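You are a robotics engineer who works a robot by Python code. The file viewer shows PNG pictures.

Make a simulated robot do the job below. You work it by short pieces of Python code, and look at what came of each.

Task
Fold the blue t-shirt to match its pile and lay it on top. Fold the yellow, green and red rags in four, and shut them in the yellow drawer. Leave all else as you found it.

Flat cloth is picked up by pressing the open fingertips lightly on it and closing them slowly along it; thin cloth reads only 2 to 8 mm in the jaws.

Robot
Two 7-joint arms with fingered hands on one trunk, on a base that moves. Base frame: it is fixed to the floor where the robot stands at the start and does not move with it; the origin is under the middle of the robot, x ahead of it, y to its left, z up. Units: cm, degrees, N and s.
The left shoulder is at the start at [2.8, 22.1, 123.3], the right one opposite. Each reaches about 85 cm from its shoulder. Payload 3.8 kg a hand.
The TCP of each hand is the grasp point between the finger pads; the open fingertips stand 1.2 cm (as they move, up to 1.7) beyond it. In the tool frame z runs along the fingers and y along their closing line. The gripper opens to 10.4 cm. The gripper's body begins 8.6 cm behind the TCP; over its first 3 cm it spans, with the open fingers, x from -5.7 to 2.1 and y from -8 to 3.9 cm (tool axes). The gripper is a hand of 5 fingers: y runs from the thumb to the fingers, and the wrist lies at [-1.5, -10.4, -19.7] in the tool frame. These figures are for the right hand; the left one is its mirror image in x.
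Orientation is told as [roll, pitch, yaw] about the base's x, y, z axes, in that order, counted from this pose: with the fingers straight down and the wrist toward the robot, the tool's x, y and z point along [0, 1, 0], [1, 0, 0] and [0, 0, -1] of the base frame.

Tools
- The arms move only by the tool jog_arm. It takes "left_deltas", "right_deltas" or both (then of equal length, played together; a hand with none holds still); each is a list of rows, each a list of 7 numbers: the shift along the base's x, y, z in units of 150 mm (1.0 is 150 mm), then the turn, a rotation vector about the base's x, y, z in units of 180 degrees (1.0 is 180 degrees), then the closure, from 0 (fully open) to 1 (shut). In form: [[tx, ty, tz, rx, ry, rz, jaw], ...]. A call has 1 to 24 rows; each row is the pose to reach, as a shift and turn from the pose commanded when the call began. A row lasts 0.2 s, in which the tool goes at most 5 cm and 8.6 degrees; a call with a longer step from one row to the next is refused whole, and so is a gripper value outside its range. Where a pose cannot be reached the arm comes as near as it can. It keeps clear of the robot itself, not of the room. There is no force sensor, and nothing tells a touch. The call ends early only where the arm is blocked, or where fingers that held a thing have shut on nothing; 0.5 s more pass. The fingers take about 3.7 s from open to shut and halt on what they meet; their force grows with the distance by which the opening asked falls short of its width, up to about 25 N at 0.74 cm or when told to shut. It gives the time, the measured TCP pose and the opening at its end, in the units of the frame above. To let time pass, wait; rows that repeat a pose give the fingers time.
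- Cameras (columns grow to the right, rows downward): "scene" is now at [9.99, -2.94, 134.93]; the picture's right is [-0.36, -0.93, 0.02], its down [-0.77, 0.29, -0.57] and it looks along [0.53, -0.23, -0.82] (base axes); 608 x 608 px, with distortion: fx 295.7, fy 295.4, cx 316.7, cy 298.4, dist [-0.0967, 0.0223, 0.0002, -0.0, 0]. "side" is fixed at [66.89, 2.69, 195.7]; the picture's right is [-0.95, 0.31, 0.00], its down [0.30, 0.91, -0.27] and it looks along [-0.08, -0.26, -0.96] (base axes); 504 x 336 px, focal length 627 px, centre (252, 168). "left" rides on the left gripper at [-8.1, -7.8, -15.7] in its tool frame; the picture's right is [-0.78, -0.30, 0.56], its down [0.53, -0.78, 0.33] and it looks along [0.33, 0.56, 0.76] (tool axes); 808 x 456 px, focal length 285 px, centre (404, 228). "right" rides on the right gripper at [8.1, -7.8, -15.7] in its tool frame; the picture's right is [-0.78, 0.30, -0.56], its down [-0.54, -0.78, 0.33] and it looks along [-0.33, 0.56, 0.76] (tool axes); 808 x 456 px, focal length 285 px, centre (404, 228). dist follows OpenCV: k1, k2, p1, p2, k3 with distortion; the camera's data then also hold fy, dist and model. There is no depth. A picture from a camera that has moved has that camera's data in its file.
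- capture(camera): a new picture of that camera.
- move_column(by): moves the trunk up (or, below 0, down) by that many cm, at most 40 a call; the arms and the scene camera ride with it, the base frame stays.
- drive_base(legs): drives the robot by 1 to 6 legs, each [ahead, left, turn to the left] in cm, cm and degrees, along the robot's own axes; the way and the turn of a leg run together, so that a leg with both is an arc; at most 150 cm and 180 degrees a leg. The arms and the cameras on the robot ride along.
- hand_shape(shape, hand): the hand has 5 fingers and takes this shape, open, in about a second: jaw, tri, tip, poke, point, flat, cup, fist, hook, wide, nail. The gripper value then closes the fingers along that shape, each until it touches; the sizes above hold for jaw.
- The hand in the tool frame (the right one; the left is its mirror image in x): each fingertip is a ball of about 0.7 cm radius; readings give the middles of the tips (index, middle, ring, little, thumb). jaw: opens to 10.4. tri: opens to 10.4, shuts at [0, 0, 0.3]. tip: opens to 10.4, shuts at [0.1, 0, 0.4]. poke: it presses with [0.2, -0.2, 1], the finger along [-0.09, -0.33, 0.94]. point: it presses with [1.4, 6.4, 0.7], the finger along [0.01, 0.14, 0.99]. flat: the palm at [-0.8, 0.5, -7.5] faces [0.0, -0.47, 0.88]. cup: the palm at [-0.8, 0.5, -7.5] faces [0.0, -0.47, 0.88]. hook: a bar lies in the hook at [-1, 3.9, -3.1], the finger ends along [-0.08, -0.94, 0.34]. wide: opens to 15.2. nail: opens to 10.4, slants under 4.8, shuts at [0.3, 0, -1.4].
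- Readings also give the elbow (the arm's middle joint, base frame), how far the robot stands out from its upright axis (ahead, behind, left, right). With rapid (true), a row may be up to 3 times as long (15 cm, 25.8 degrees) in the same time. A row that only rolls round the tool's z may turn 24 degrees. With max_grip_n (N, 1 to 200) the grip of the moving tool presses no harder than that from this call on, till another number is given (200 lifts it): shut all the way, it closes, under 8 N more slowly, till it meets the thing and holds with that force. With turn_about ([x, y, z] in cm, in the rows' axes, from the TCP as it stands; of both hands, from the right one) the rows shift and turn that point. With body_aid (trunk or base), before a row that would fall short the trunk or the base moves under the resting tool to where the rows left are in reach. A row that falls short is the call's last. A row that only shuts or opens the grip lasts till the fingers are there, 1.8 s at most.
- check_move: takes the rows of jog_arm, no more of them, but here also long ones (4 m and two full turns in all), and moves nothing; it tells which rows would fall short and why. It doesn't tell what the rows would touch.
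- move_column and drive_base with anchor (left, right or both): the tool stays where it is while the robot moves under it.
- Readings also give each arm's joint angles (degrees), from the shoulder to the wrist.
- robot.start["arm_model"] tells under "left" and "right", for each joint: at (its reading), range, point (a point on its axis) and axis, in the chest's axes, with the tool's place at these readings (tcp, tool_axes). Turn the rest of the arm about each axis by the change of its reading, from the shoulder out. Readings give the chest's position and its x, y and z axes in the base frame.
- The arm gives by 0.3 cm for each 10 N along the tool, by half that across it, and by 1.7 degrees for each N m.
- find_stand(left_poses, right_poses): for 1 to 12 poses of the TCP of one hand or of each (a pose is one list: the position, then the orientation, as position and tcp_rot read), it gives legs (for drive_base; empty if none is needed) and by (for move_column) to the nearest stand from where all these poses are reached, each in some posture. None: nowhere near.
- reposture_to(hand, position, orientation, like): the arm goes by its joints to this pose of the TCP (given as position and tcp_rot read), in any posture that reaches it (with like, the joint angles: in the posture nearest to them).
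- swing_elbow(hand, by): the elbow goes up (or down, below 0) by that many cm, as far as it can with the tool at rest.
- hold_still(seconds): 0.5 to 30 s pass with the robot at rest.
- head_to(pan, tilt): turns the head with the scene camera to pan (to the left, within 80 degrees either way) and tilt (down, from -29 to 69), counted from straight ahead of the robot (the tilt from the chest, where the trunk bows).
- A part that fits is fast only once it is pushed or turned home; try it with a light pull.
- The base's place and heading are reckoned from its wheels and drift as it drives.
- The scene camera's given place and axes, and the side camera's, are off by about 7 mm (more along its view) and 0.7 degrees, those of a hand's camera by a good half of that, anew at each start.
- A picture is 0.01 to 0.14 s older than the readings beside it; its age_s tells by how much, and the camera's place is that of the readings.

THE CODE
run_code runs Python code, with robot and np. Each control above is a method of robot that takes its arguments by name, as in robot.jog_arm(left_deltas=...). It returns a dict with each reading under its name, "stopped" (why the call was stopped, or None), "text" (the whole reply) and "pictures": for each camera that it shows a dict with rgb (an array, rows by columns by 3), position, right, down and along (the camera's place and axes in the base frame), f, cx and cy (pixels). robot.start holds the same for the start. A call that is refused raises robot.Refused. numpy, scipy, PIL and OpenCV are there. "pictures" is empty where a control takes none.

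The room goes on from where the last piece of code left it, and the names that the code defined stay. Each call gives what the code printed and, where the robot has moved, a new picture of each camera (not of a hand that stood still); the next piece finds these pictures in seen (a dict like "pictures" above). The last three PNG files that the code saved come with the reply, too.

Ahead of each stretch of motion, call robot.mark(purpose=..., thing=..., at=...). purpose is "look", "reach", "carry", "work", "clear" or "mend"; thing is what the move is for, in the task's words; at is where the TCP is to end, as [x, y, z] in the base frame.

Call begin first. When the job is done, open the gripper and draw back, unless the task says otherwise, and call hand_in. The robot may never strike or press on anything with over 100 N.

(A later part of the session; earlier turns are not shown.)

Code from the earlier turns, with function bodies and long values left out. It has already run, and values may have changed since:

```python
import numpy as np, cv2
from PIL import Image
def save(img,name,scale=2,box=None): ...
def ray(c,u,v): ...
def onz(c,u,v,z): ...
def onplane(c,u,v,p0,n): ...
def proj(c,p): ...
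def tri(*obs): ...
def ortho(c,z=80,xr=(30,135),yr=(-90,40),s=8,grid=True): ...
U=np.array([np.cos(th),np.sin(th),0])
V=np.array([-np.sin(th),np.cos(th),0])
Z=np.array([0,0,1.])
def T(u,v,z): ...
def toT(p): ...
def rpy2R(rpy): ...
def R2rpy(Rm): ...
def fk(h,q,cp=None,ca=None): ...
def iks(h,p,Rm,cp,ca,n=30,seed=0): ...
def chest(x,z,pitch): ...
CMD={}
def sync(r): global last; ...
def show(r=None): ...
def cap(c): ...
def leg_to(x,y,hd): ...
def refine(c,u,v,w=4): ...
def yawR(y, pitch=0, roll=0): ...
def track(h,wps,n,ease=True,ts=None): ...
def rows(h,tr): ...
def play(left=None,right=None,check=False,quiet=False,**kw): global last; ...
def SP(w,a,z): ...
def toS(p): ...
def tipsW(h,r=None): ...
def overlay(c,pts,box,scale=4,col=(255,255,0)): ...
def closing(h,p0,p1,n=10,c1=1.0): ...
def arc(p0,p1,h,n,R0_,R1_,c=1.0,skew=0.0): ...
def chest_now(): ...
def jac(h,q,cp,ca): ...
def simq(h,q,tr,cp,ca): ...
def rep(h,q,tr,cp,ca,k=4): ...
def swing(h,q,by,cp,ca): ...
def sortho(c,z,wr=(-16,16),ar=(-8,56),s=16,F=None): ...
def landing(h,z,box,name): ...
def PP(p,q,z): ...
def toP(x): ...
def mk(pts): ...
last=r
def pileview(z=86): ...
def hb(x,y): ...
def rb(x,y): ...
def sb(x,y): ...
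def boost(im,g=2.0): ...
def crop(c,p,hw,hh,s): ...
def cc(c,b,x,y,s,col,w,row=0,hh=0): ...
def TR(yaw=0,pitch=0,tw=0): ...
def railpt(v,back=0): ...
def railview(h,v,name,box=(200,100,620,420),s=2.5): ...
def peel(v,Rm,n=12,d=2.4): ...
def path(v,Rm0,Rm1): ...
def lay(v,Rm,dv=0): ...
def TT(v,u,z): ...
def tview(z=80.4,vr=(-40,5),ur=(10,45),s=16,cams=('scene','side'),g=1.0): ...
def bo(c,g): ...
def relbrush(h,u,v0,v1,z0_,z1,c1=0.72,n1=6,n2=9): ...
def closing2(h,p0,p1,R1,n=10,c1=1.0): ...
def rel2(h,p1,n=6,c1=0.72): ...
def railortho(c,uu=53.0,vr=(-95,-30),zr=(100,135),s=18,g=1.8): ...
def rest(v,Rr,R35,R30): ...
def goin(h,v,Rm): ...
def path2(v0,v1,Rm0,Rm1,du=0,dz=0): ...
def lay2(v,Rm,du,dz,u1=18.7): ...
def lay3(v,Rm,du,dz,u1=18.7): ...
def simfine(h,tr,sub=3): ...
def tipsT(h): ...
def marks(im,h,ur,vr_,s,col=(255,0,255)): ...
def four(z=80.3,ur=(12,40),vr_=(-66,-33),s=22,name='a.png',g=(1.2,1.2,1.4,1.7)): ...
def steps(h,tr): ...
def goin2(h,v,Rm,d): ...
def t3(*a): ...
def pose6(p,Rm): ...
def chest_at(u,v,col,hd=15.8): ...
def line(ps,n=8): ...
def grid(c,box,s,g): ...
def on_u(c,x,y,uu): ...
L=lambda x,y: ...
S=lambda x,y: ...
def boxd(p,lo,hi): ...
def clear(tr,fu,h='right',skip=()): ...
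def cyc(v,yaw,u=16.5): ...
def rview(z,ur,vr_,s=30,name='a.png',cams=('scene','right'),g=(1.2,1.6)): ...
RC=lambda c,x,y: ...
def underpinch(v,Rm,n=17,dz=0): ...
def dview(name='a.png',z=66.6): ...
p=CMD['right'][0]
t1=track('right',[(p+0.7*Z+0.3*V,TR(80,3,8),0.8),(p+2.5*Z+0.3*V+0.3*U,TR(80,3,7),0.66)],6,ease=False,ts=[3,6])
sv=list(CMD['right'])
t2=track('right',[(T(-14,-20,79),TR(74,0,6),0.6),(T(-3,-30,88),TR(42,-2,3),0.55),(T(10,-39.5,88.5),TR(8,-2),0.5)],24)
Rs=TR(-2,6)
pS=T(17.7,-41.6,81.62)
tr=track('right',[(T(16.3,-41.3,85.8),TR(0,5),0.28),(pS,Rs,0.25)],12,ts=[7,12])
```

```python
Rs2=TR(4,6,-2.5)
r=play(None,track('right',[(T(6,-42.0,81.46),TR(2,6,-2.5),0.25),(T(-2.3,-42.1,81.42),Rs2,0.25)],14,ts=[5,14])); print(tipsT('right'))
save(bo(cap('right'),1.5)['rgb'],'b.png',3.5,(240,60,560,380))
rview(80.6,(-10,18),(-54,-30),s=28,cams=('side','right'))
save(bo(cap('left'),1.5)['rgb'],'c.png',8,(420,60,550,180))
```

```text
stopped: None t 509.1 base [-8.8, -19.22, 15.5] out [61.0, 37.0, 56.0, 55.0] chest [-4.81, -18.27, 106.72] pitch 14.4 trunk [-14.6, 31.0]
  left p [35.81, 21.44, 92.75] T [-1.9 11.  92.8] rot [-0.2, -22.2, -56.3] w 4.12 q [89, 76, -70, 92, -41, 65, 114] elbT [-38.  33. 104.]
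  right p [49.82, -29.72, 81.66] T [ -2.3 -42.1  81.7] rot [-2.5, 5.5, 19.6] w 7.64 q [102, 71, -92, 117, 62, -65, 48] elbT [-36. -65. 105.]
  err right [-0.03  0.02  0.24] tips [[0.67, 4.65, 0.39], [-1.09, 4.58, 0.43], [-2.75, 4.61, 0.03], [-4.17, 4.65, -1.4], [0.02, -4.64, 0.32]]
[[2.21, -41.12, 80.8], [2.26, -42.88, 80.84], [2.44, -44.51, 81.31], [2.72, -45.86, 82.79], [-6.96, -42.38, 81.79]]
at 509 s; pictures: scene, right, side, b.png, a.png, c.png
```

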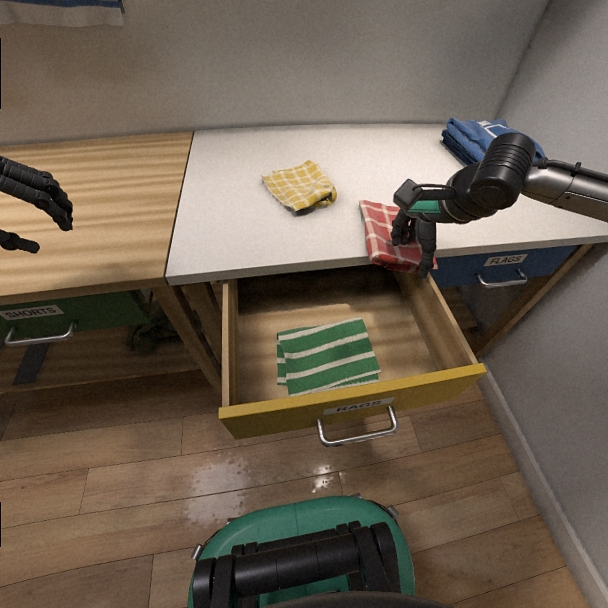

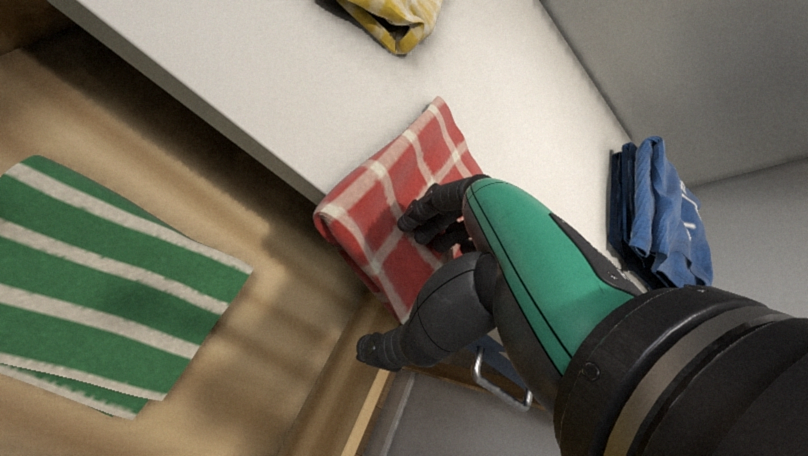

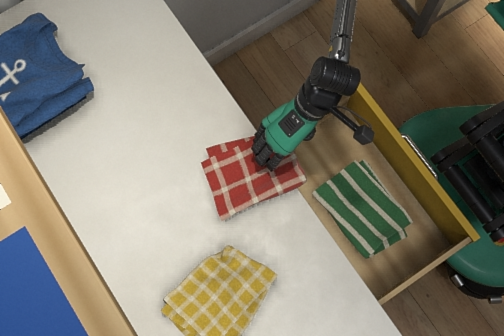

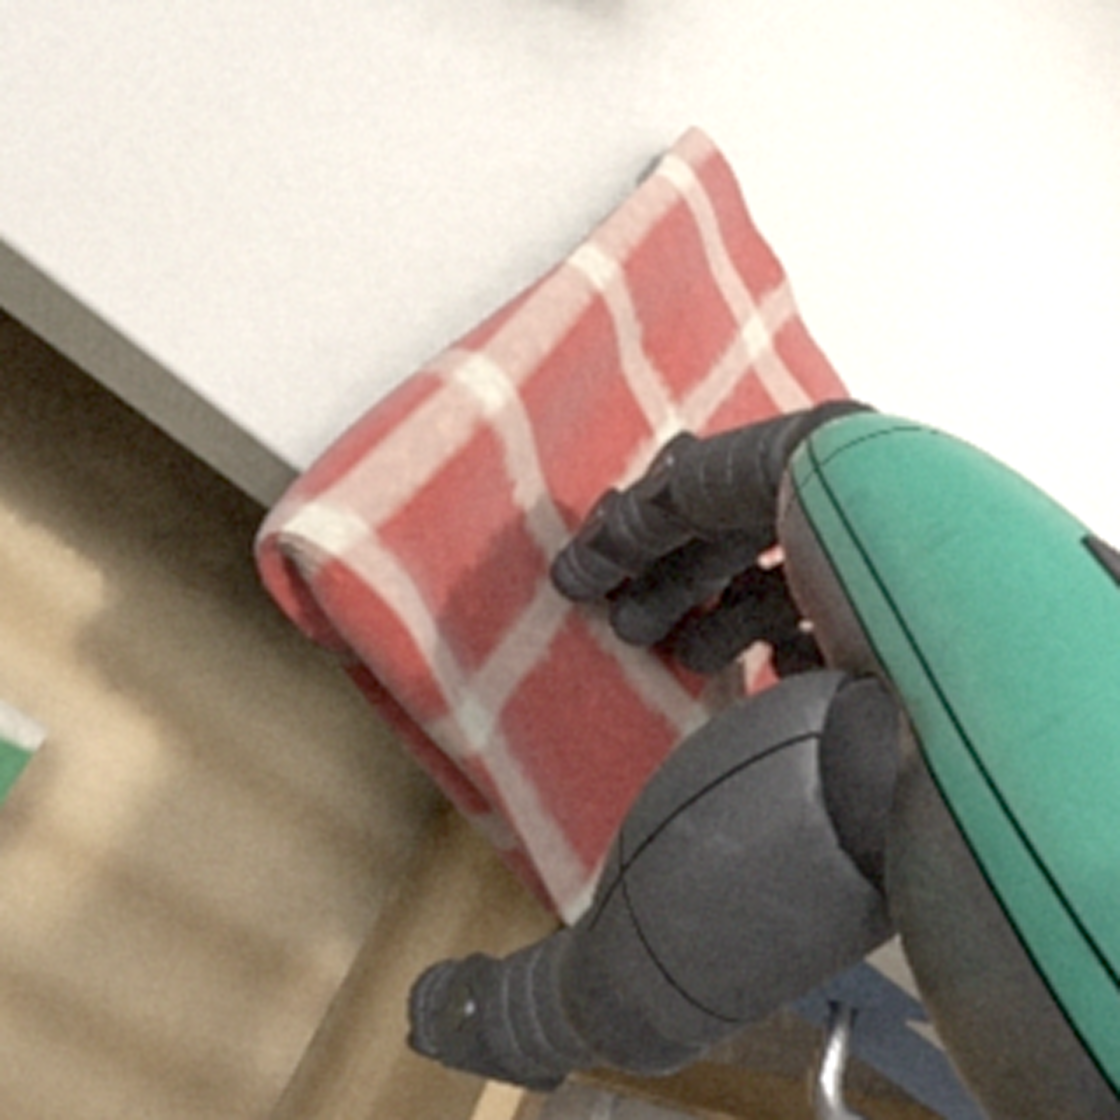

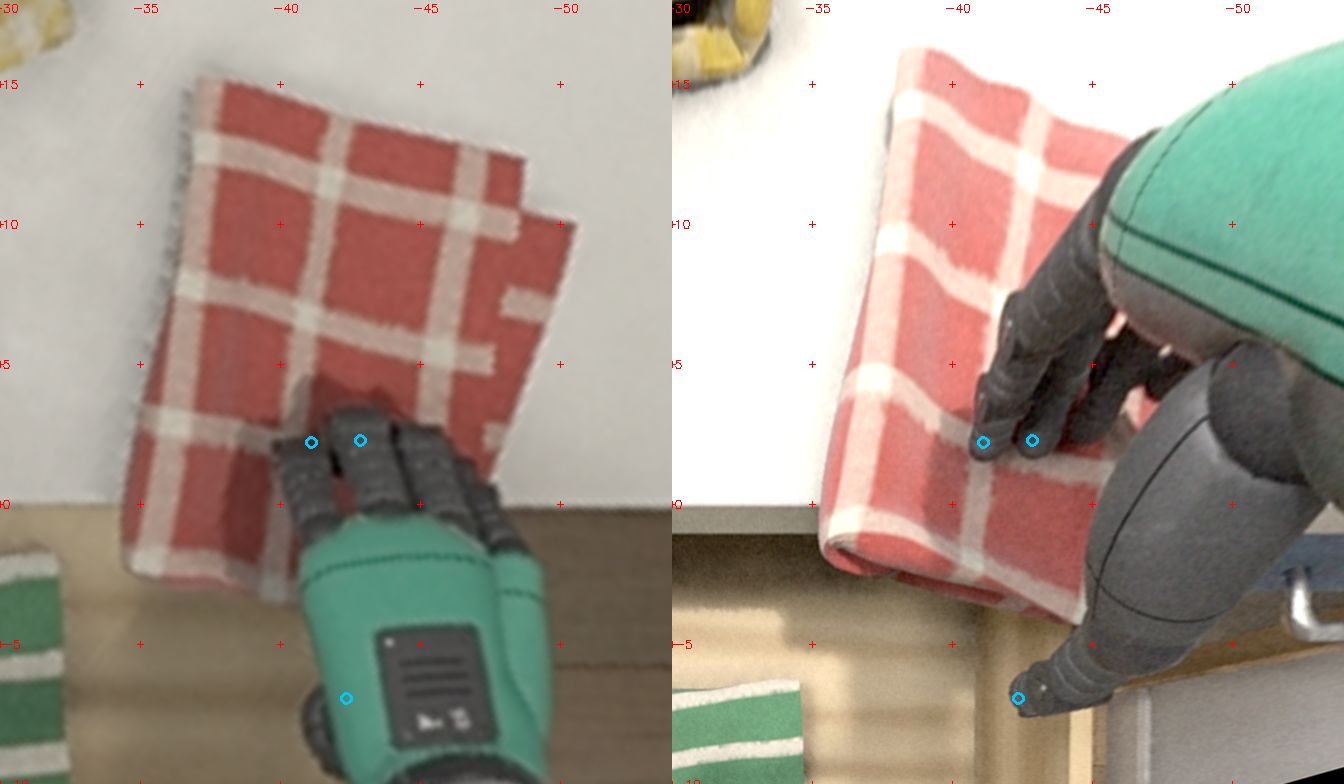

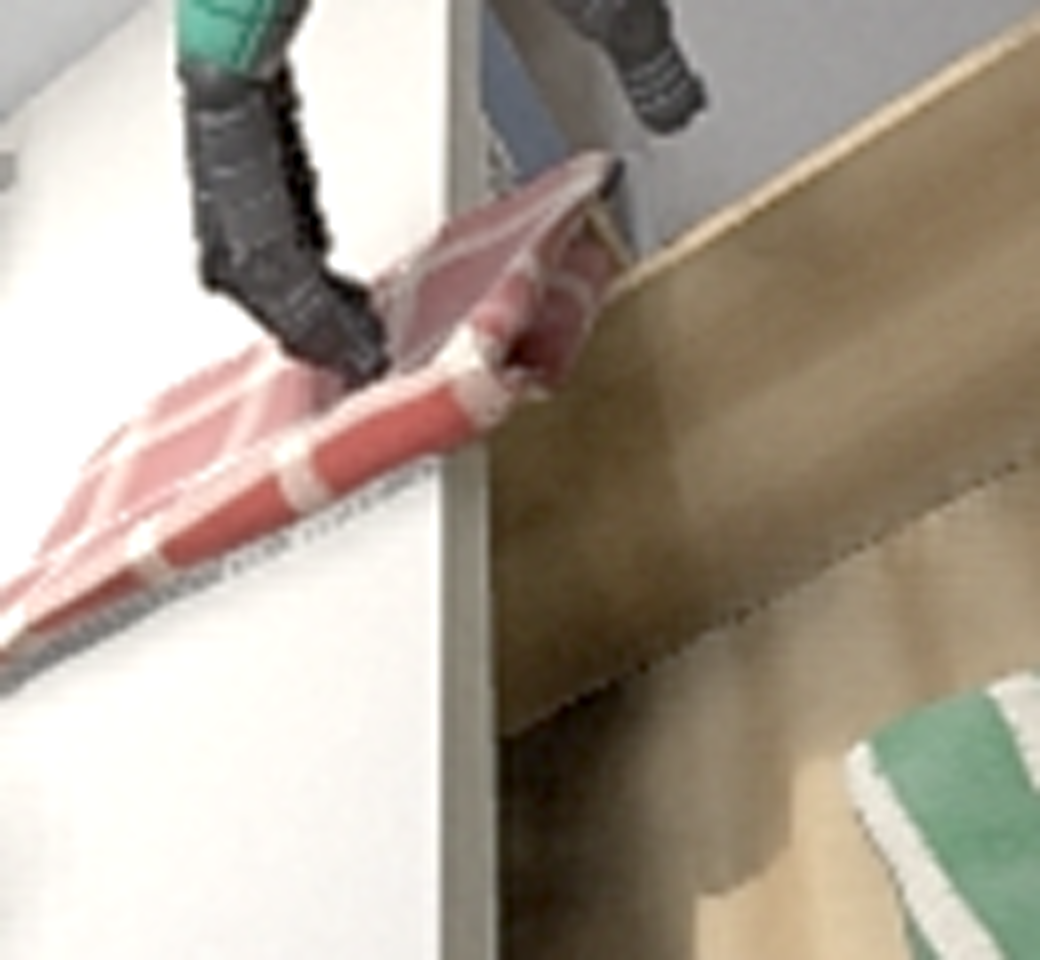

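```python
cp,ca=chest_now()
def tcp_from_thumb(tu,v,tz,Rm,c):
    s=6.0-5.3*c
    return T(tu,v,tz)-Rm@np.array([0,-s,0.3])
Rr=TR(-8,-48); vr_=-41.3
wp=[(T(-3.0,-42.1,81.45),Rs2,0.25),(tcp_from_thumb(-7.8,-41.8,81.6,TR(2,-6,-2),0.25),TR(2,-6,-2),0.25),(tcp_from_thumb(-6.6,-41.2,78.3,TR(-3,-30),0.25),TR(-3,-30),0.25),(tcp_from_thumb(-4.3,vr_+0.3,76.5,TR(-7,-45),0.25),TR(-7,-45),0.25),(tcp_from_thumb(-1.7,vr_,76.4,Rr,0.25),Rr,0.25)]
tr=track('right',wp,16,ts=[2,4.5,9,12.5,15.5])
for p,Rm,c in tr[::2]: print(toT(p).round(1),'th',toT(p+Rm@np.array([0,-4.65,0.3])).round(1),'fi',toT(p+Rm@np.array([0,4.6,0.4])).round(1))
print(steps('right',tr)); rep('right',last['right_joint angles'],tr,cp,ca,5)
print([(i,float(c[0]),c[1],c[2]) for i,c in enumerate(clear(tr,-21.9,skip=('top',))) if c[0]<3])
txt=robot.check_move(right_deltas=rows('right',tr))['text']; print(txt)
if txt.startswith('every row'):
    robot.mark(purpose='reach',thing='red rag',at=[float(x) for x in T(-1.2,vr_,81.2)])
    r=play(None,tr); print(tipsT('right'))
    save(bo(cap('right'),1.8)['rgb'],'b.png',3.5,(240,130,560,420))
    save(bo(cap('left'),1.5)['rgb'],'c.png',8,(420,60,550,180))
```

```text
[ -2.6 -42.1  81.4] th [ -7.2 -42.5  81.6] fi [  2.  -41.8  80.5]
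[ -3.  -42.1  81.5] th [ -7.7 -42.4  81.6] fi [  1.5 -41.8  80.7]
[ -3.2 -41.7  82.4] th [ -7.8 -41.9  81.7] fi [  1.4 -41.5  82.3]
[ -3.  -41.5  81.9] th [ -7.4 -41.5  80.2] fi [  1.5 -41.5  82.8]
[ -2.7 -41.4  80.9] th [ -6.6 -41.2  78.3] fi [  1.5 -41.6  82.8]
[ -1.9 -41.4  80.2] th [ -5.2 -41.   77. ] fi [  1.9 -41.7  82.8]
[ -0.7 -41.4  80. ] th [ -3.7 -41.   76.5] fi [  2.8 -41.9  83. ]
[  0.6 -41.6  80. ] th [ -2.3 -41.2  76.4] fi [  4.  -42.1  83.2]
(np.float64(0.69), np.float64(6.56))
   right 0 [101, 71, -93, 117, 62, -65, 48] elbT [-36. -65. 105.] wrT [-11. -43. 102.] res 0.0
   right 5 [97, 79, -94, 130, 38, -58, 66] elbT [-39. -66. 105.] wrT [-17. -43. 100.] res 0.0
   right 10 [82, 77, -102, 132, -23, -64, 107] elbT [-39. -66. 102.] wrT [-23. -41.  89.] res 0.0
   right 15 [79, 70, -102, 125, -33, -69, 113] elbT [-37. -65. 100.] wrT [-20. -40.  86.] res 0.0
[]
every row is in reach
right fingertips at the last pose, as now bent (base frame): [[56.3, -27.3, 83.3], [56.5, -29.1, 83.3], [56.5, -30.8, 83.6], [55.7, -32.3, 84.6], [50.1, -28.8, 76.4]]
stopped: None t 512.8 base [-8.8, -19.22, 15.6] out [62.0, 37.0, 56.0, 56.0] chest [-4.74, -18.29, 106.66] pitch 14.5 trunk [-14.6, 31.0]
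  left p [35.78, 21.44, 92.78] T [-1.9 11.  92.8] rot [-0.2, -22.2, -56.3] w 4.12 q [89, 76, -70, 92, -41, 66, 114] elbT [-38.  34. 104.]
  right p [53.04, -28.45, 80.12] T [  1.1 -41.7  80.1] rot [-0.2, -48.0, 8.2] w 7.68 q [80, 71, -103, 125, -33, -69, 113] elbT [-37. -65. 100.]
  err right [-0.05 -0.04  0.05] tips [[0.58, 4.61, 0.44], [-1.08, 4.65, 0.46], [-2.75, 4.61, 0.03], [-4.17, 4.65, -1.4], [0.02, -4.64, 0.32]]
[[4.58, -41.61, 83.25], [4.4, -43.26, 83.27], [3.83, -44.87, 83.53], [2.61, -46.13, 84.52], [-1.72, -41.33, 76.46]]
at 513 s; pictures: scene, right, side, b.png, c.png
```

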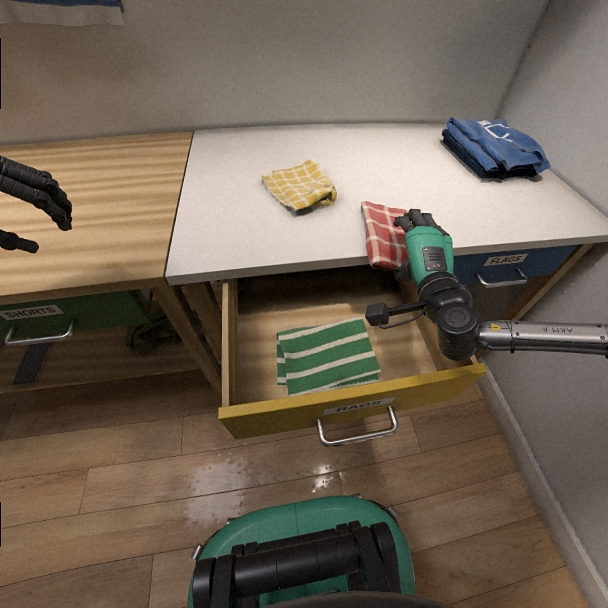

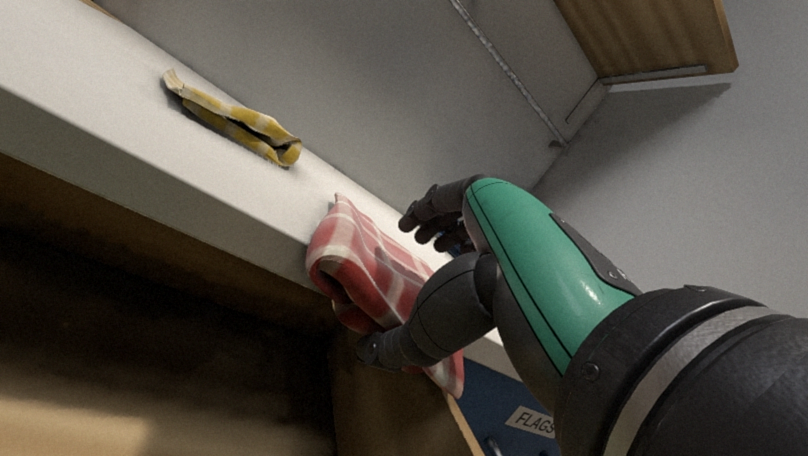

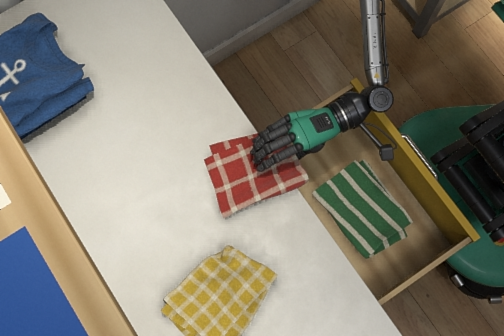

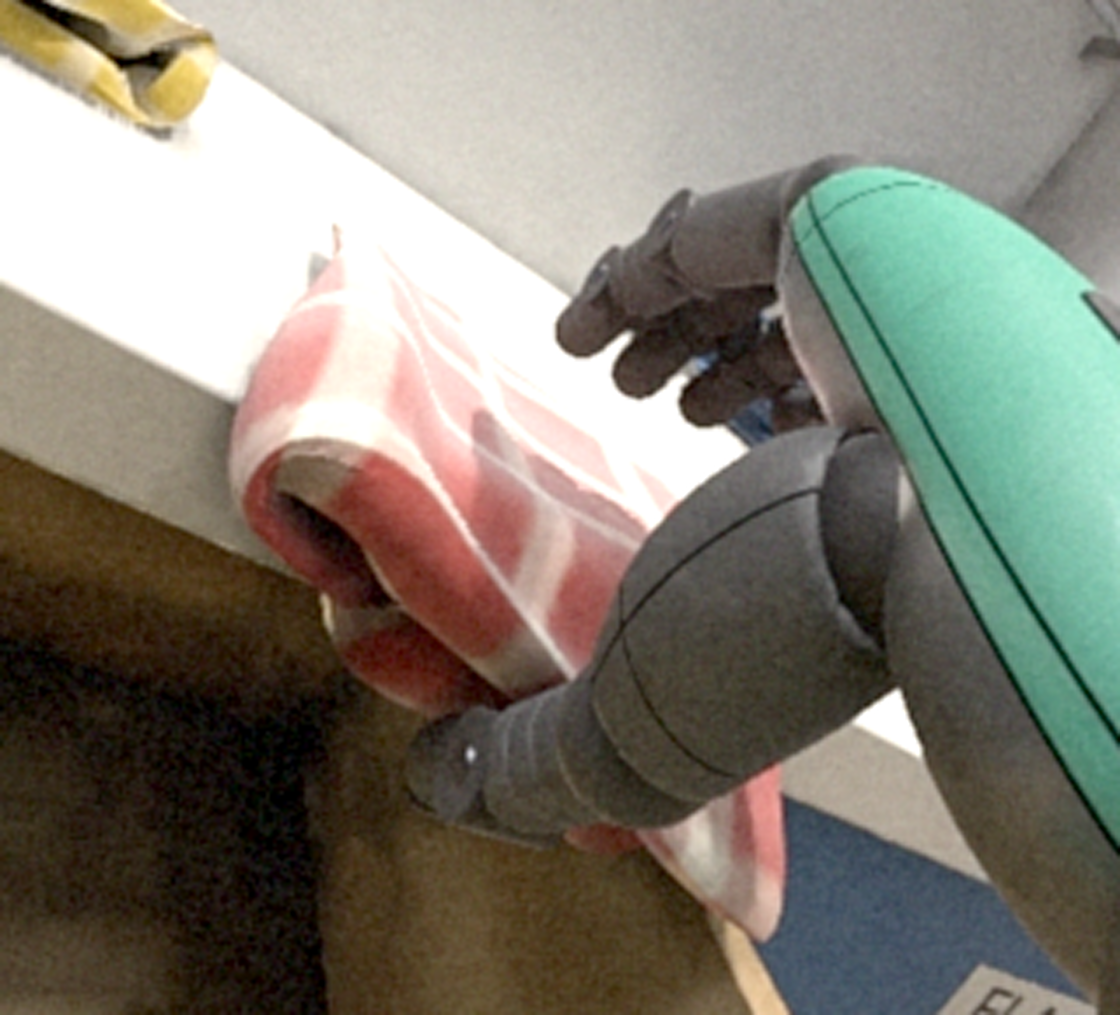

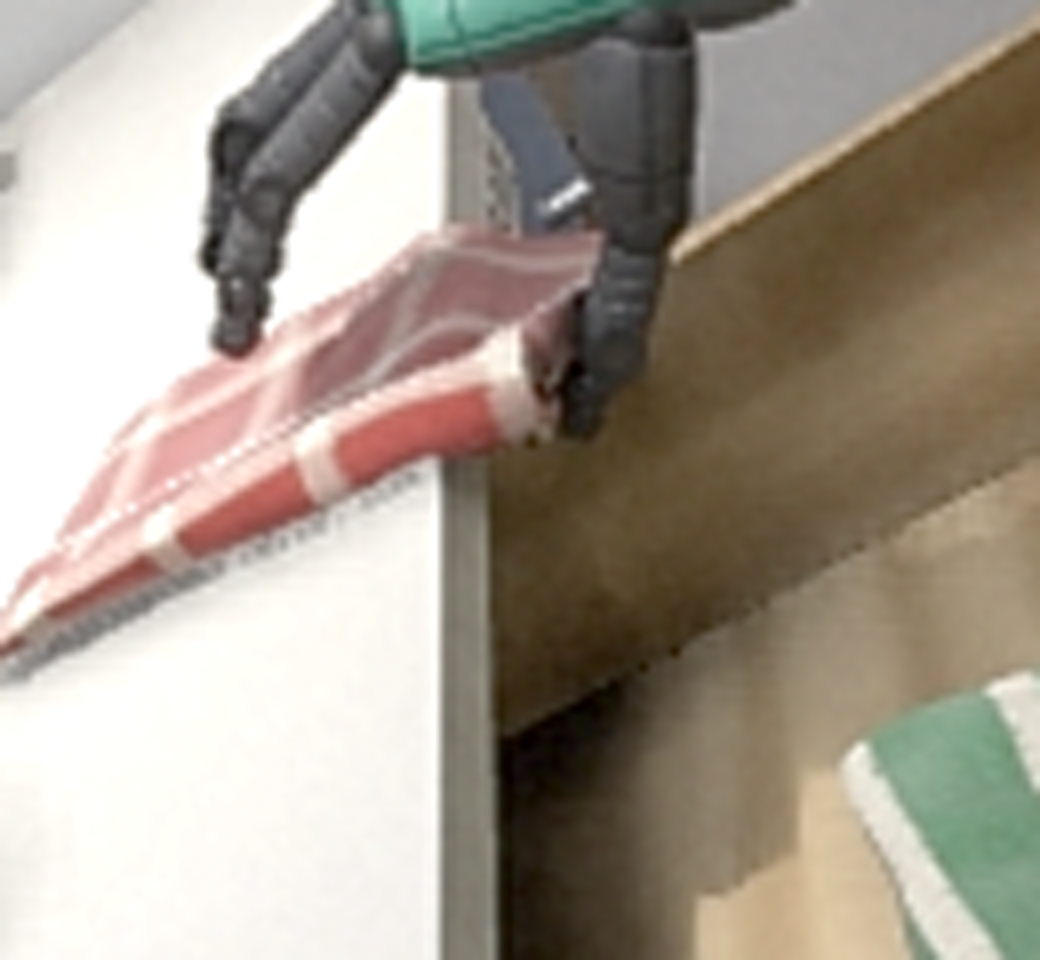

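```python
show()
save(bo(cap('scene'),1.2)['rgb'],'a.png',1.6)
save(bo(cap('right'),1.5)['rgb'],'b.png',1.4)
save(bo(cap('left'),1.3)['rgb'],'c.png',1.4)
print(tipsT('right'))
```

```text
stopped: None t 512.8 base [-8.8, -19.22, 15.6] out [62.0, 37.0, 56.0, 56.0] chest [-4.74, -18.29, 106.66] pitch 14.5 trunk [-14.6, 31.0]
  left p [35.78, 21.44, 92.78] T [-1.9 11.  92.8] rot [-0.2, -22.2, -56.3] w 4.12 q [89, 76, -70, 92, -41, 66, 114] elbT [-38.  34. 104.]
  right p [53.04, -28.45, 80.12] T [  1.1 -41.7  80.1] rot [-0.2, -48.0, 8.2] w 7.68 q [80, 71, -103, 125, -33, -69, 113] elbT [-37. -65. 100.]
[[4.58, -41.61, 83.25], [4.4, -43.26, 83.27], [3.83, -44.87, 83.53], [2.61, -46.13, 84.52], [-1.72, -41.33, 76.46]]
at 513 s; pictures: a.png, b.png, c.png
```

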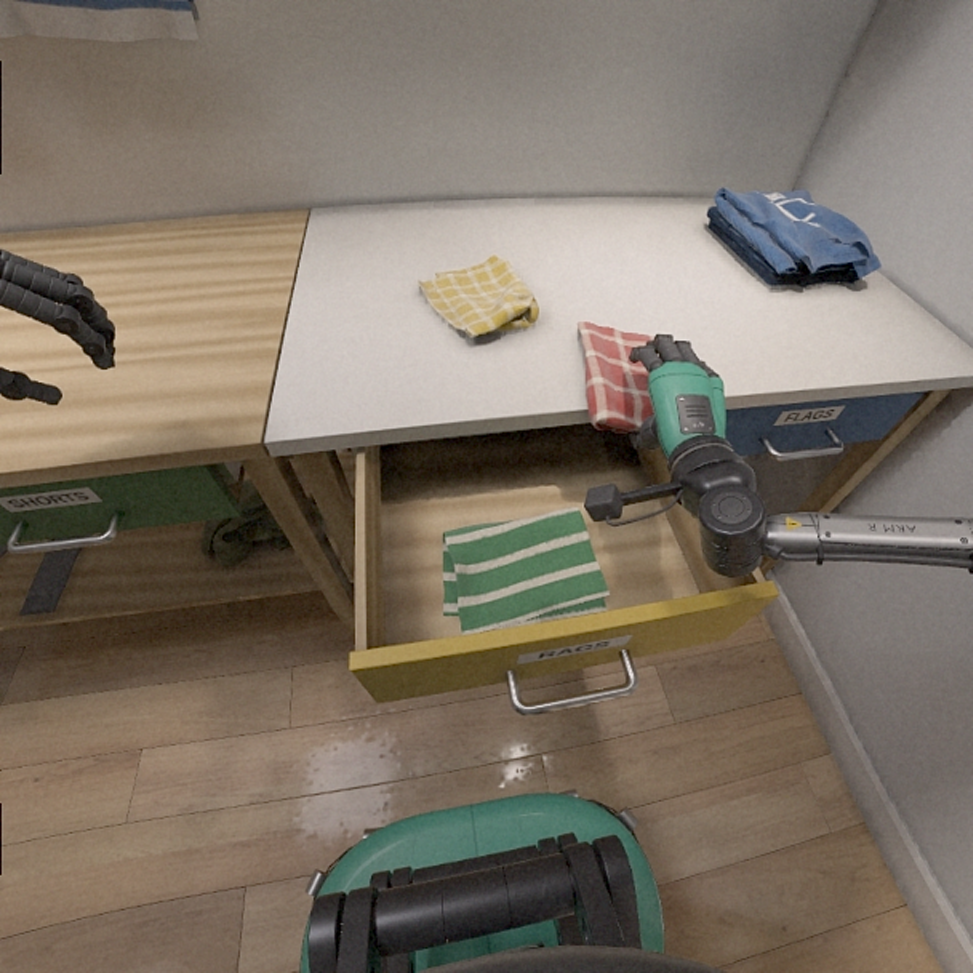

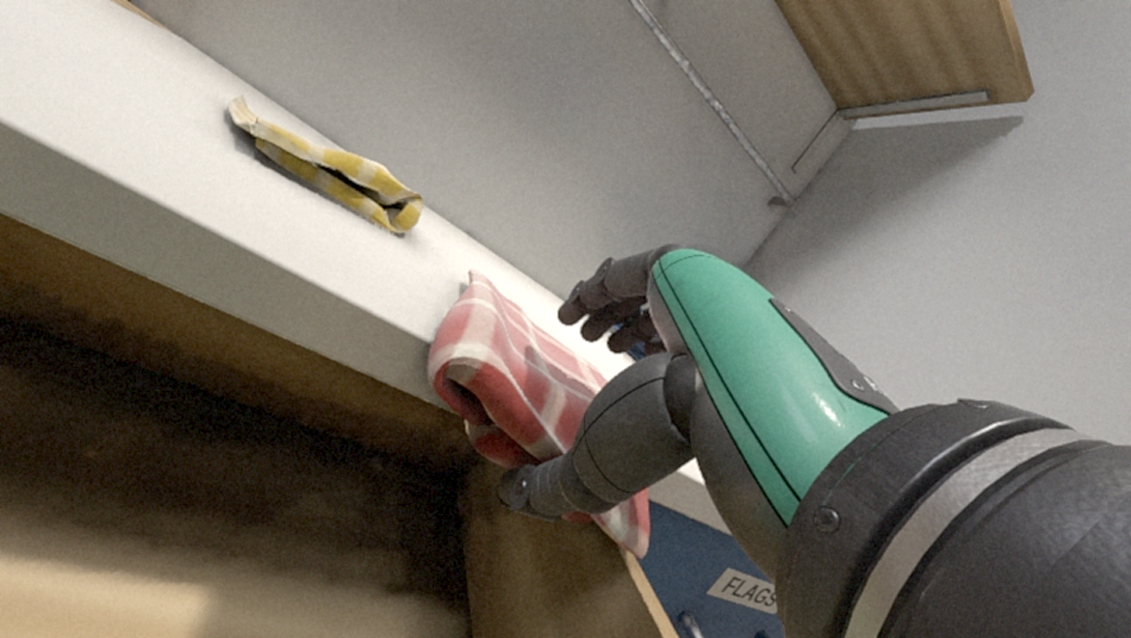

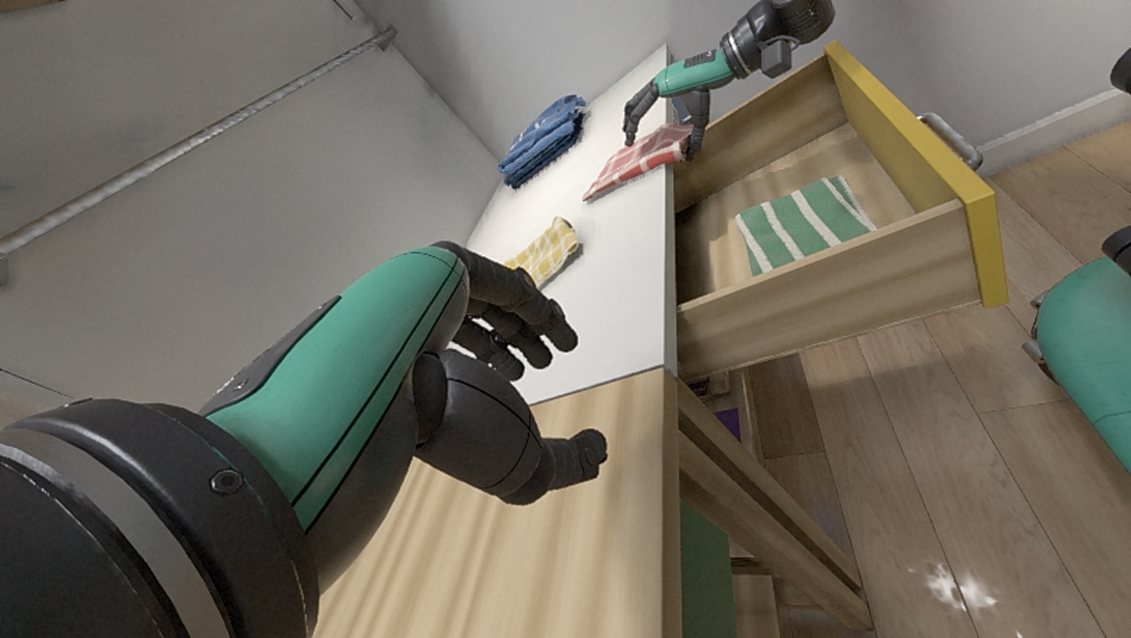

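```python
Rr2=TR(-8,-52)
wps=[(tcp_from_thumb(-1.6,vr_,78.2,TR(-8,-50),0.45),TR(-8,-50),0.45),(tcp_from_thumb(-1.3,vr_,79.5,Rr2,0.66),Rr2,0.66)]
tr=track('right',wps,8,ease=False,ts=[1,2])
print(steps('right',tr),clear(tr,-21.9))
robot.mark(purpose='reach',thing='red rag',at=wps[-1][0].tolist())
r=play(right=tr)
print(tipsT('right'))
save(bo(cap('right'),1.5)['rgb'],'a.png',3.5,(270,170,520,420))
save(bo(cap('left'),1.3)['rgb'],'b.png',6,(400,40,560,170))
save(bo(cap('scene'),1.2)['rgb'],'c.png',5,(340,180,490,320))
```

```text
(np.float64(0.39), np.float64(0.5)) [(np.float64(-0.2), 'top', 3), (np.float64(0.0), 'top', 3), (np.float64(0.1), 'top', 3), (np.float64(0.3), 'top', 3), (np.float64(0.4), 'top', 3), (np.float64(0.5), 'top', 3), (np.float64(0.6), 'top', 3), (np.float64(0.7), 'top', 3)]
stopped: None t 514.9 base [-8.8, -19.22, 15.6] out [60.0, 37.0, 56.0, 56.0] chest [-4.74, -18.29, 106.66] pitch 14.5 trunk [-14.6, 31.0]
  left p [35.79, 21.44, 92.77] T [-1.9 11.  92.8] rot [-0.2, -22.2, -56.3] w 4.12 q [89, 76, -70, 92, -41, 66, 114] elbT [-38.  34. 104.]
  right p [51.9, -28.59, 81.66] T [ -0.  -41.6  81.7] rot [-0.6, -51.9, 8.4] w 3.4 q [79, 72, -103, 128, -38, -72, 114] elbT [-38. -65. 100.]
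  err right [ 0.01 -0.07  0.  ] tips [[0.58, 2.24, 0.34], [-1.05, 2.38, 0.33], [-2.8, 2.09, 0.06], [-4.22, 4.0, -1.18], [0.1, -2.13, 0.2]]
[[1.7, -41.2, 83.21], [1.55, -42.82, 83.34], [0.93, -44.5, 83.29], [0.93, -45.92, 85.56], [-1.15, -41.31, 79.86]]
at 515 s; pictures: scene, right, side, a.png, b.png, c.png
```

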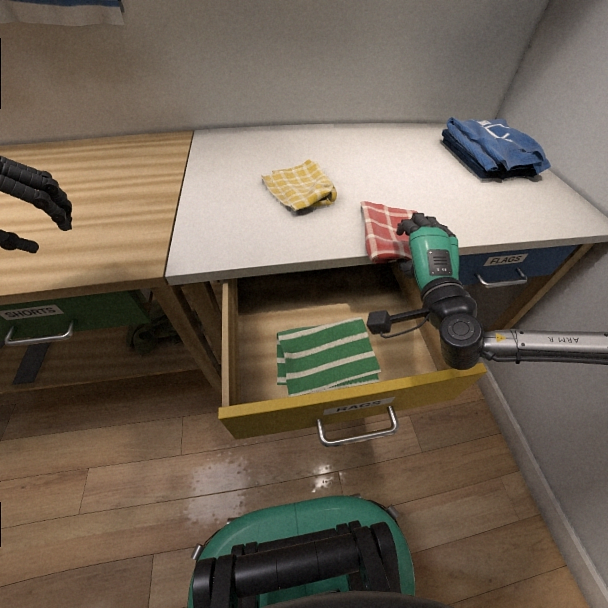

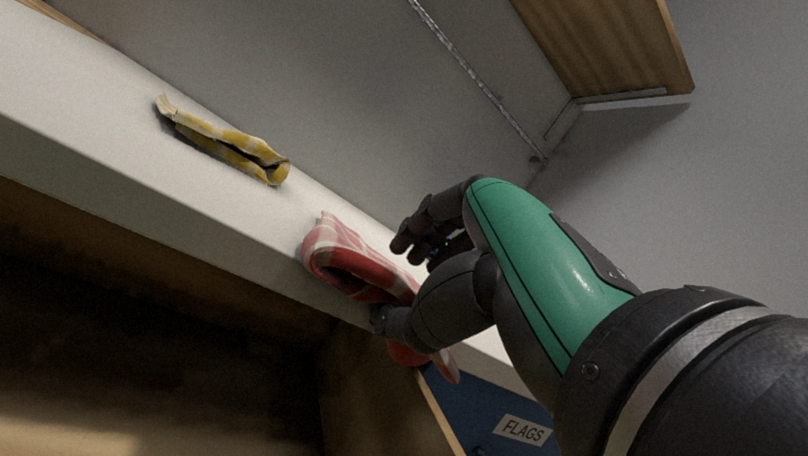

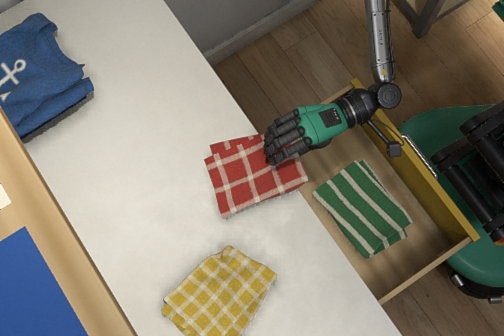

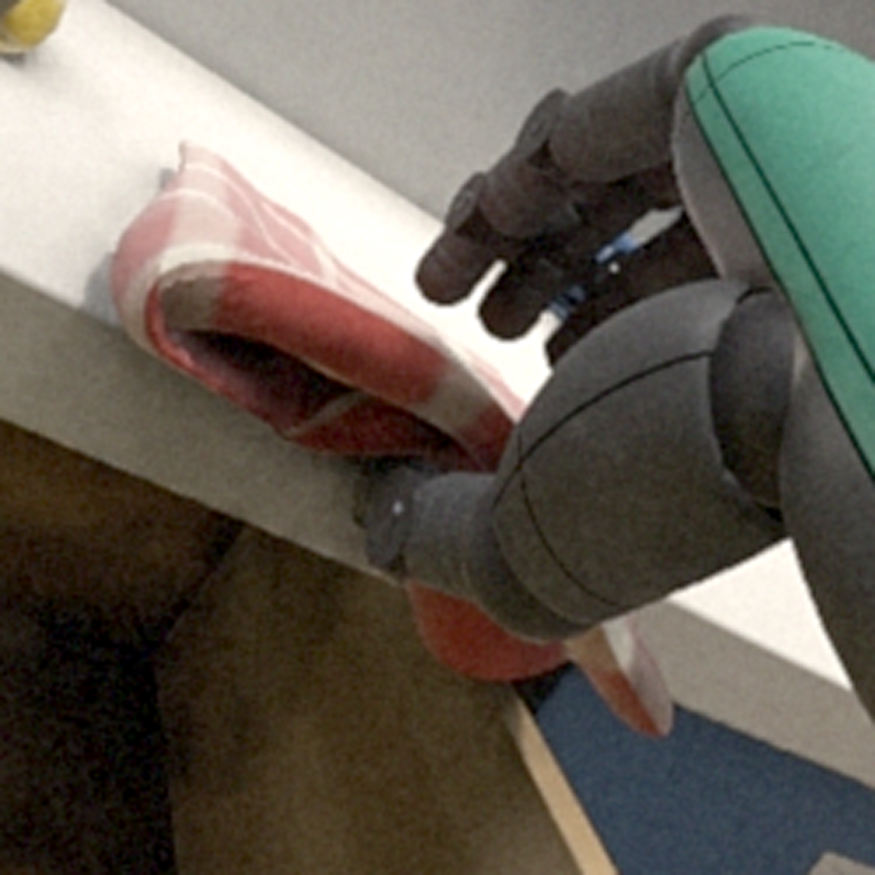

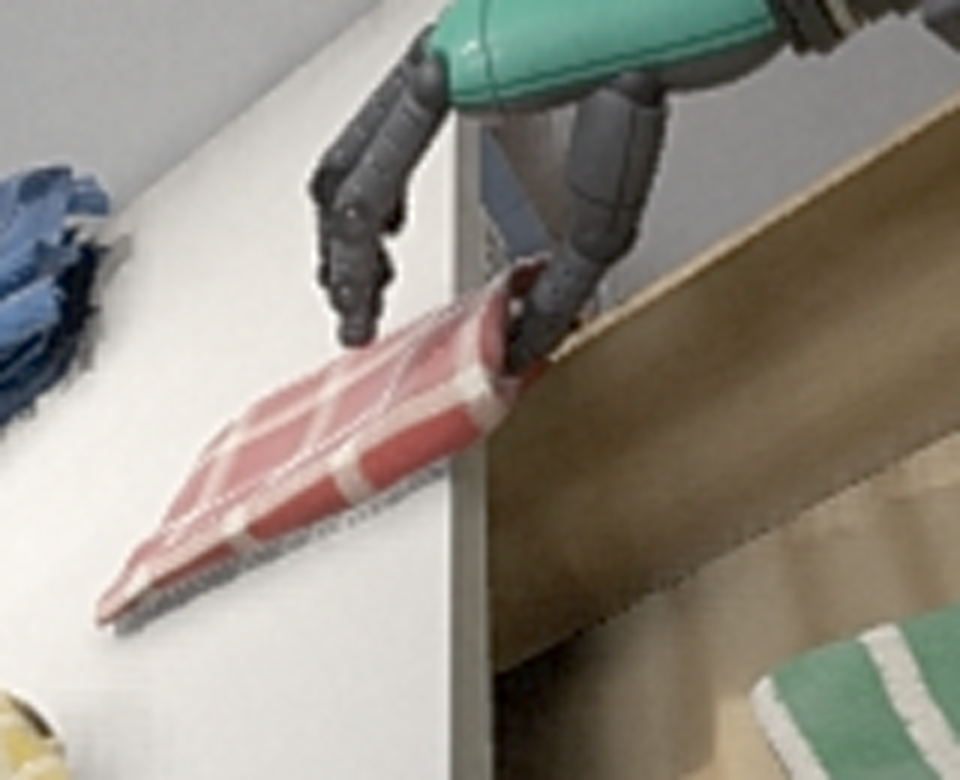

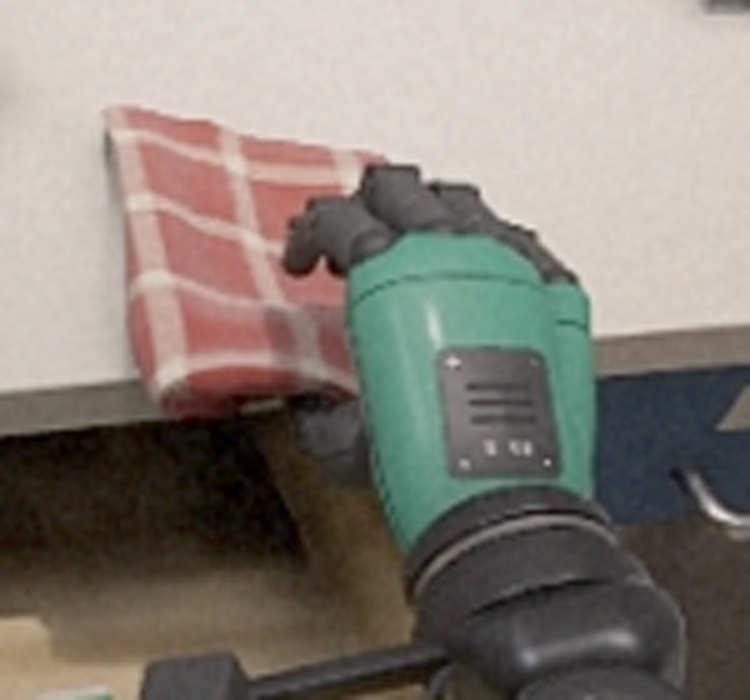

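```python
Rr3=TR(-8,-56)
wps=[(tcp_from_thumb(-0.9,vr_,80.7,TR(-8,-54),0.66),TR(-8,-54),0.66),(tcp_from_thumb(0.2,vr_-0.15,81.6,Rr3,0.66),Rr3,0.66)]
tr=track('right',wps,6,ease=False,ts=[1,2])
print(steps('right',tr),clear(tr,-21.9), clear(tr,-21.9,skip=('top',)))
robot.mark(purpose='reach',thing='red rag',at=wps[-1][0].tolist())
r=play(right=tr)
print(tipsT('right'))
save(bo(cap('right'),1.5)['rgb'],'a.png',3.5,(270,170,520,420))
save(bo(cap('left'),1.3)['rgb'],'b.png',6,(400,40,560,170))
save(bo(cap('scene'),1.2)['rgb'],'c.png',5,(340,180,490,320))
```

```text
(np.float64(0.52), np.float64(0.67)) [(np.float64(0.6), 'top', 3), (np.float64(0.5), 'top', 3), (np.float64(0.3), 'top', 3), (np.float64(0.3), 'top', 3), (np.float64(0.3), 'top', 3), (np.float64(0.5), 'top', 3)] [(np.float64(3.7), 'front', 11), (np.float64(3.8), 'front', 11), (np.float64(4.0), 'front', 11), (np.float64(4.1), 'front', 11), (np.float64(4.1), 'front', 11), (np.float64(4.2), 'front', 11)]
stopped: None t 517.0 base [-8.8, -19.22, 15.6] out [60.0, 37.0, 56.0, 56.0] chest [-4.74, -18.29, 106.66] pitch 14.5 trunk [-14.6, 31.0]
  left p [35.79, 21.45, 92.77] T [-1.9 11.  92.8] rot [-0.2, -22.2, -56.3] w 4.12 q [89, 76, -70, 92, -41, 66, 114] elbT [-38.  34. 104.]
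  right p [53.18, -28.3, 83.83] T [  1.3 -41.6  83.8] rot [-0.4, -56.1, 8.3] w 3.58 q [79, 72, -102, 127, -40, -72, 114] elbT [-37. -65. 100.]
  err right [-0.04 -0.03 -0.01] tips [[0.57, 2.49, 0.36], [-1.14, 2.5, 0.39], [-2.75, 2.45, 0.01], [-4.25, 2.75, -1.24], [-0.08, -2.54, 0.34]]
[[3.05, -41.28, 85.69], [2.84, -42.98, 85.69], [2.28, -44.53, 85.87], [1.22, -45.89, 86.82], [0.16, -41.56, 81.53]]
at 517 s; pictures: scene, right, side, a.png, b.png, c.png
```

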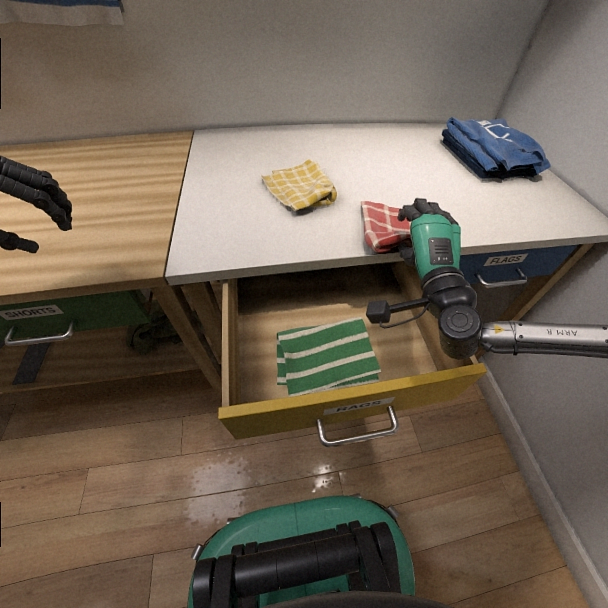

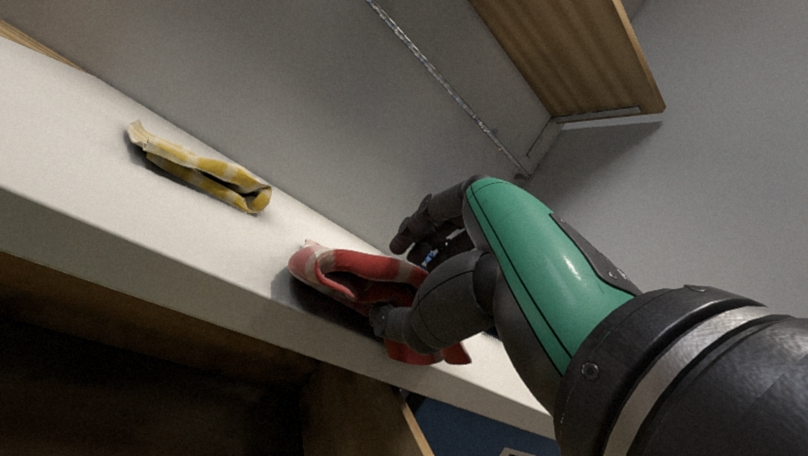

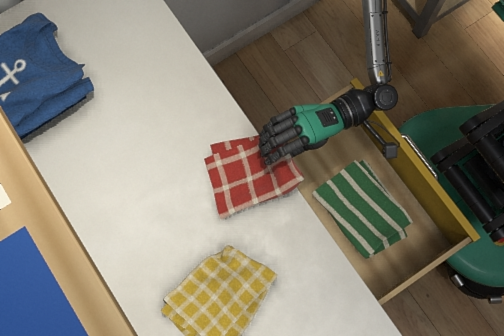

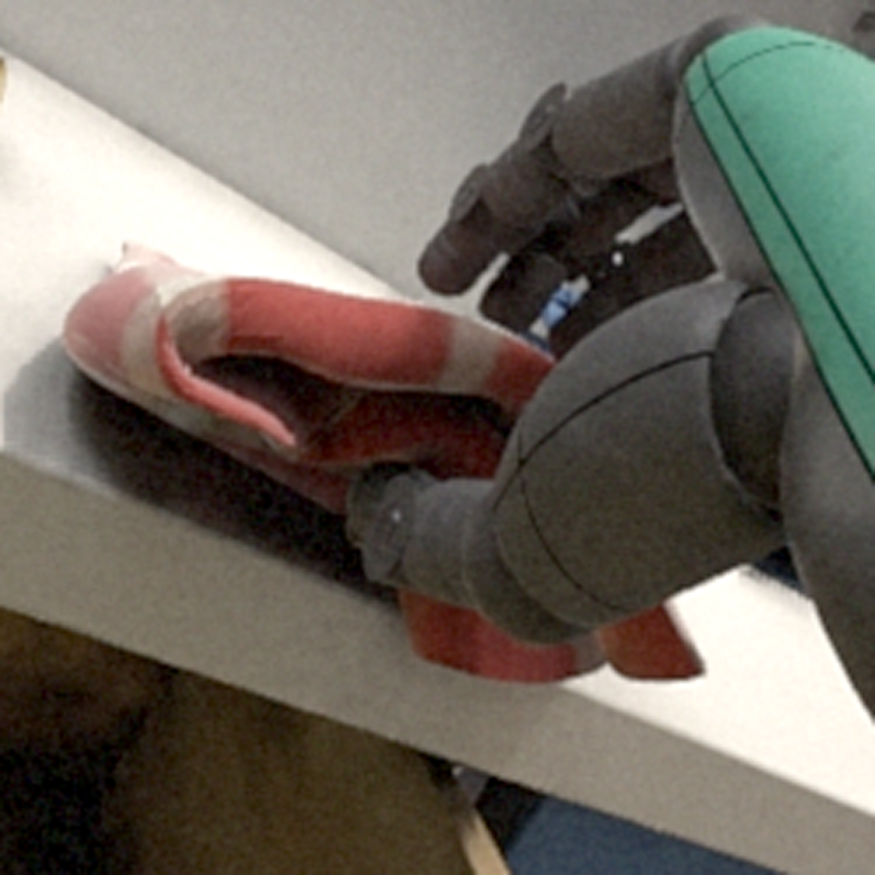

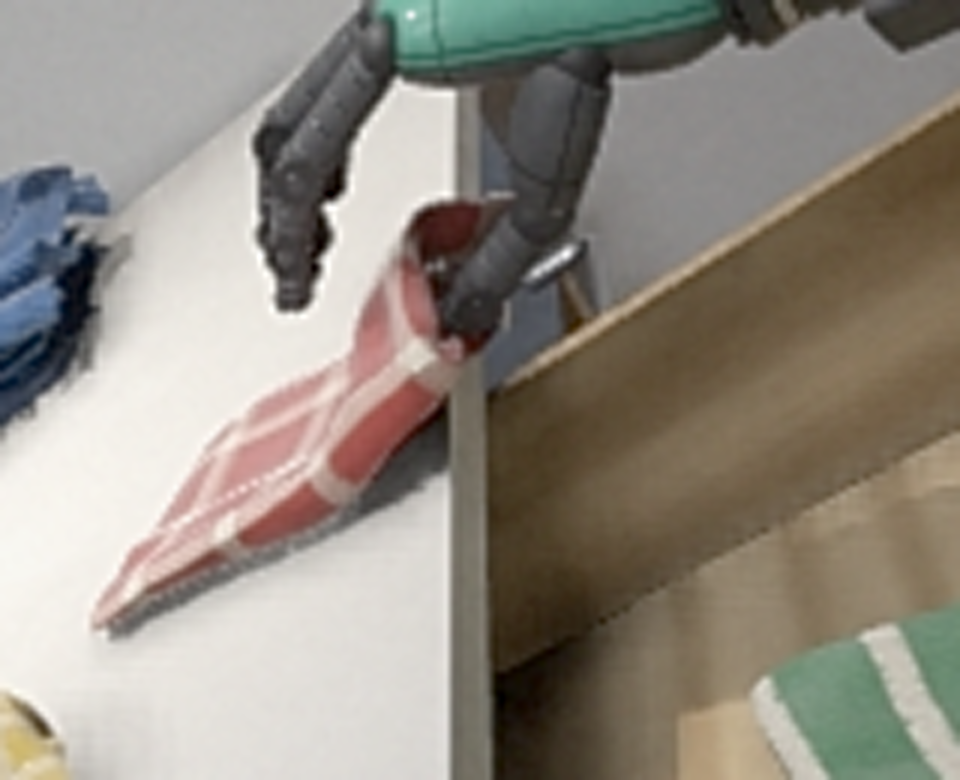

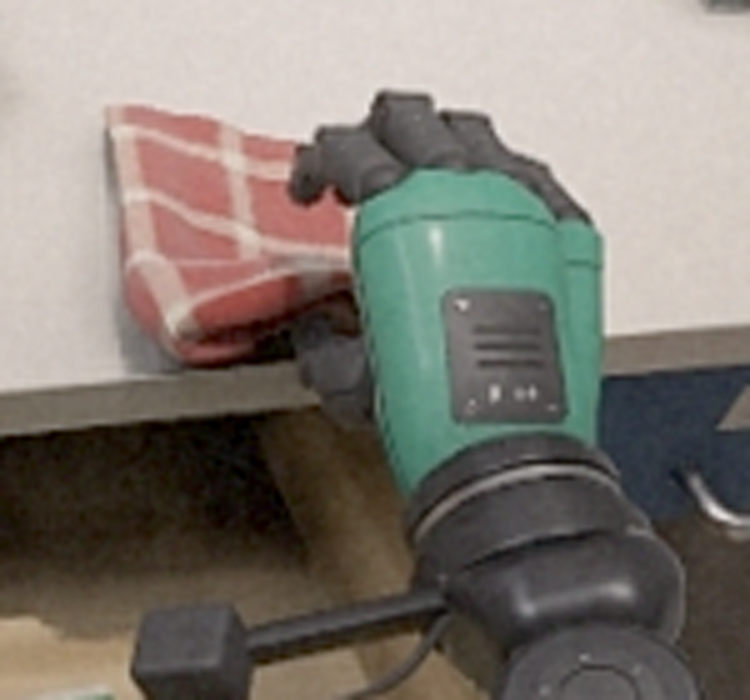

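```python
def toolgrid(cn,box,scale,g=1.5,xs=(0,),h='right'):
    c=bo(cap(cn),g)
    if cn=='right': c=dict(c); c['cx']-=4.7; c['cy']-=3.0
    im=cv2.resize(np.ascontiguousarray(c['rgb'][box[1]:box[3],box[0]:box[2]]),None,fx=scale,fy=scale,interpolation=cv2.INTER_CUBIC)
    p,Rm,_=CMD[h]
    for x in xs:
      for y in range(-3,4):
        for z in range(-4,3):
            u,v=proj(c,p+Rm@np.array([x,y,z])); q=(int((u+.5-box[0])*scale),int((v+.5-box[1])*scale))
            cv2.circle(im,q,3,(255,255,0) if z else (0,255,255),-1)
            if y==3: cv2.putText(im,str(z),q,0,0.5,(0,255,0),1)
            if z==2: cv2.putText(im,str(y),(q[0]-22,q[1]),0,0.5,(0,255,0),1)
    return im
Image.fromarray(toolgrid('right',(310,210,490,380),5.5,2.0)).save('a.png')
Image.fromarray(toolgrid('left',(430,55,510,125),12,1.6)).save('b.png')
Image.fromarray(toolgrid('scene',(355,195,435,270),12,1.6)).save('c.png')
```

```text
at 517 s; pictures: a.png, b.png, c.png
```

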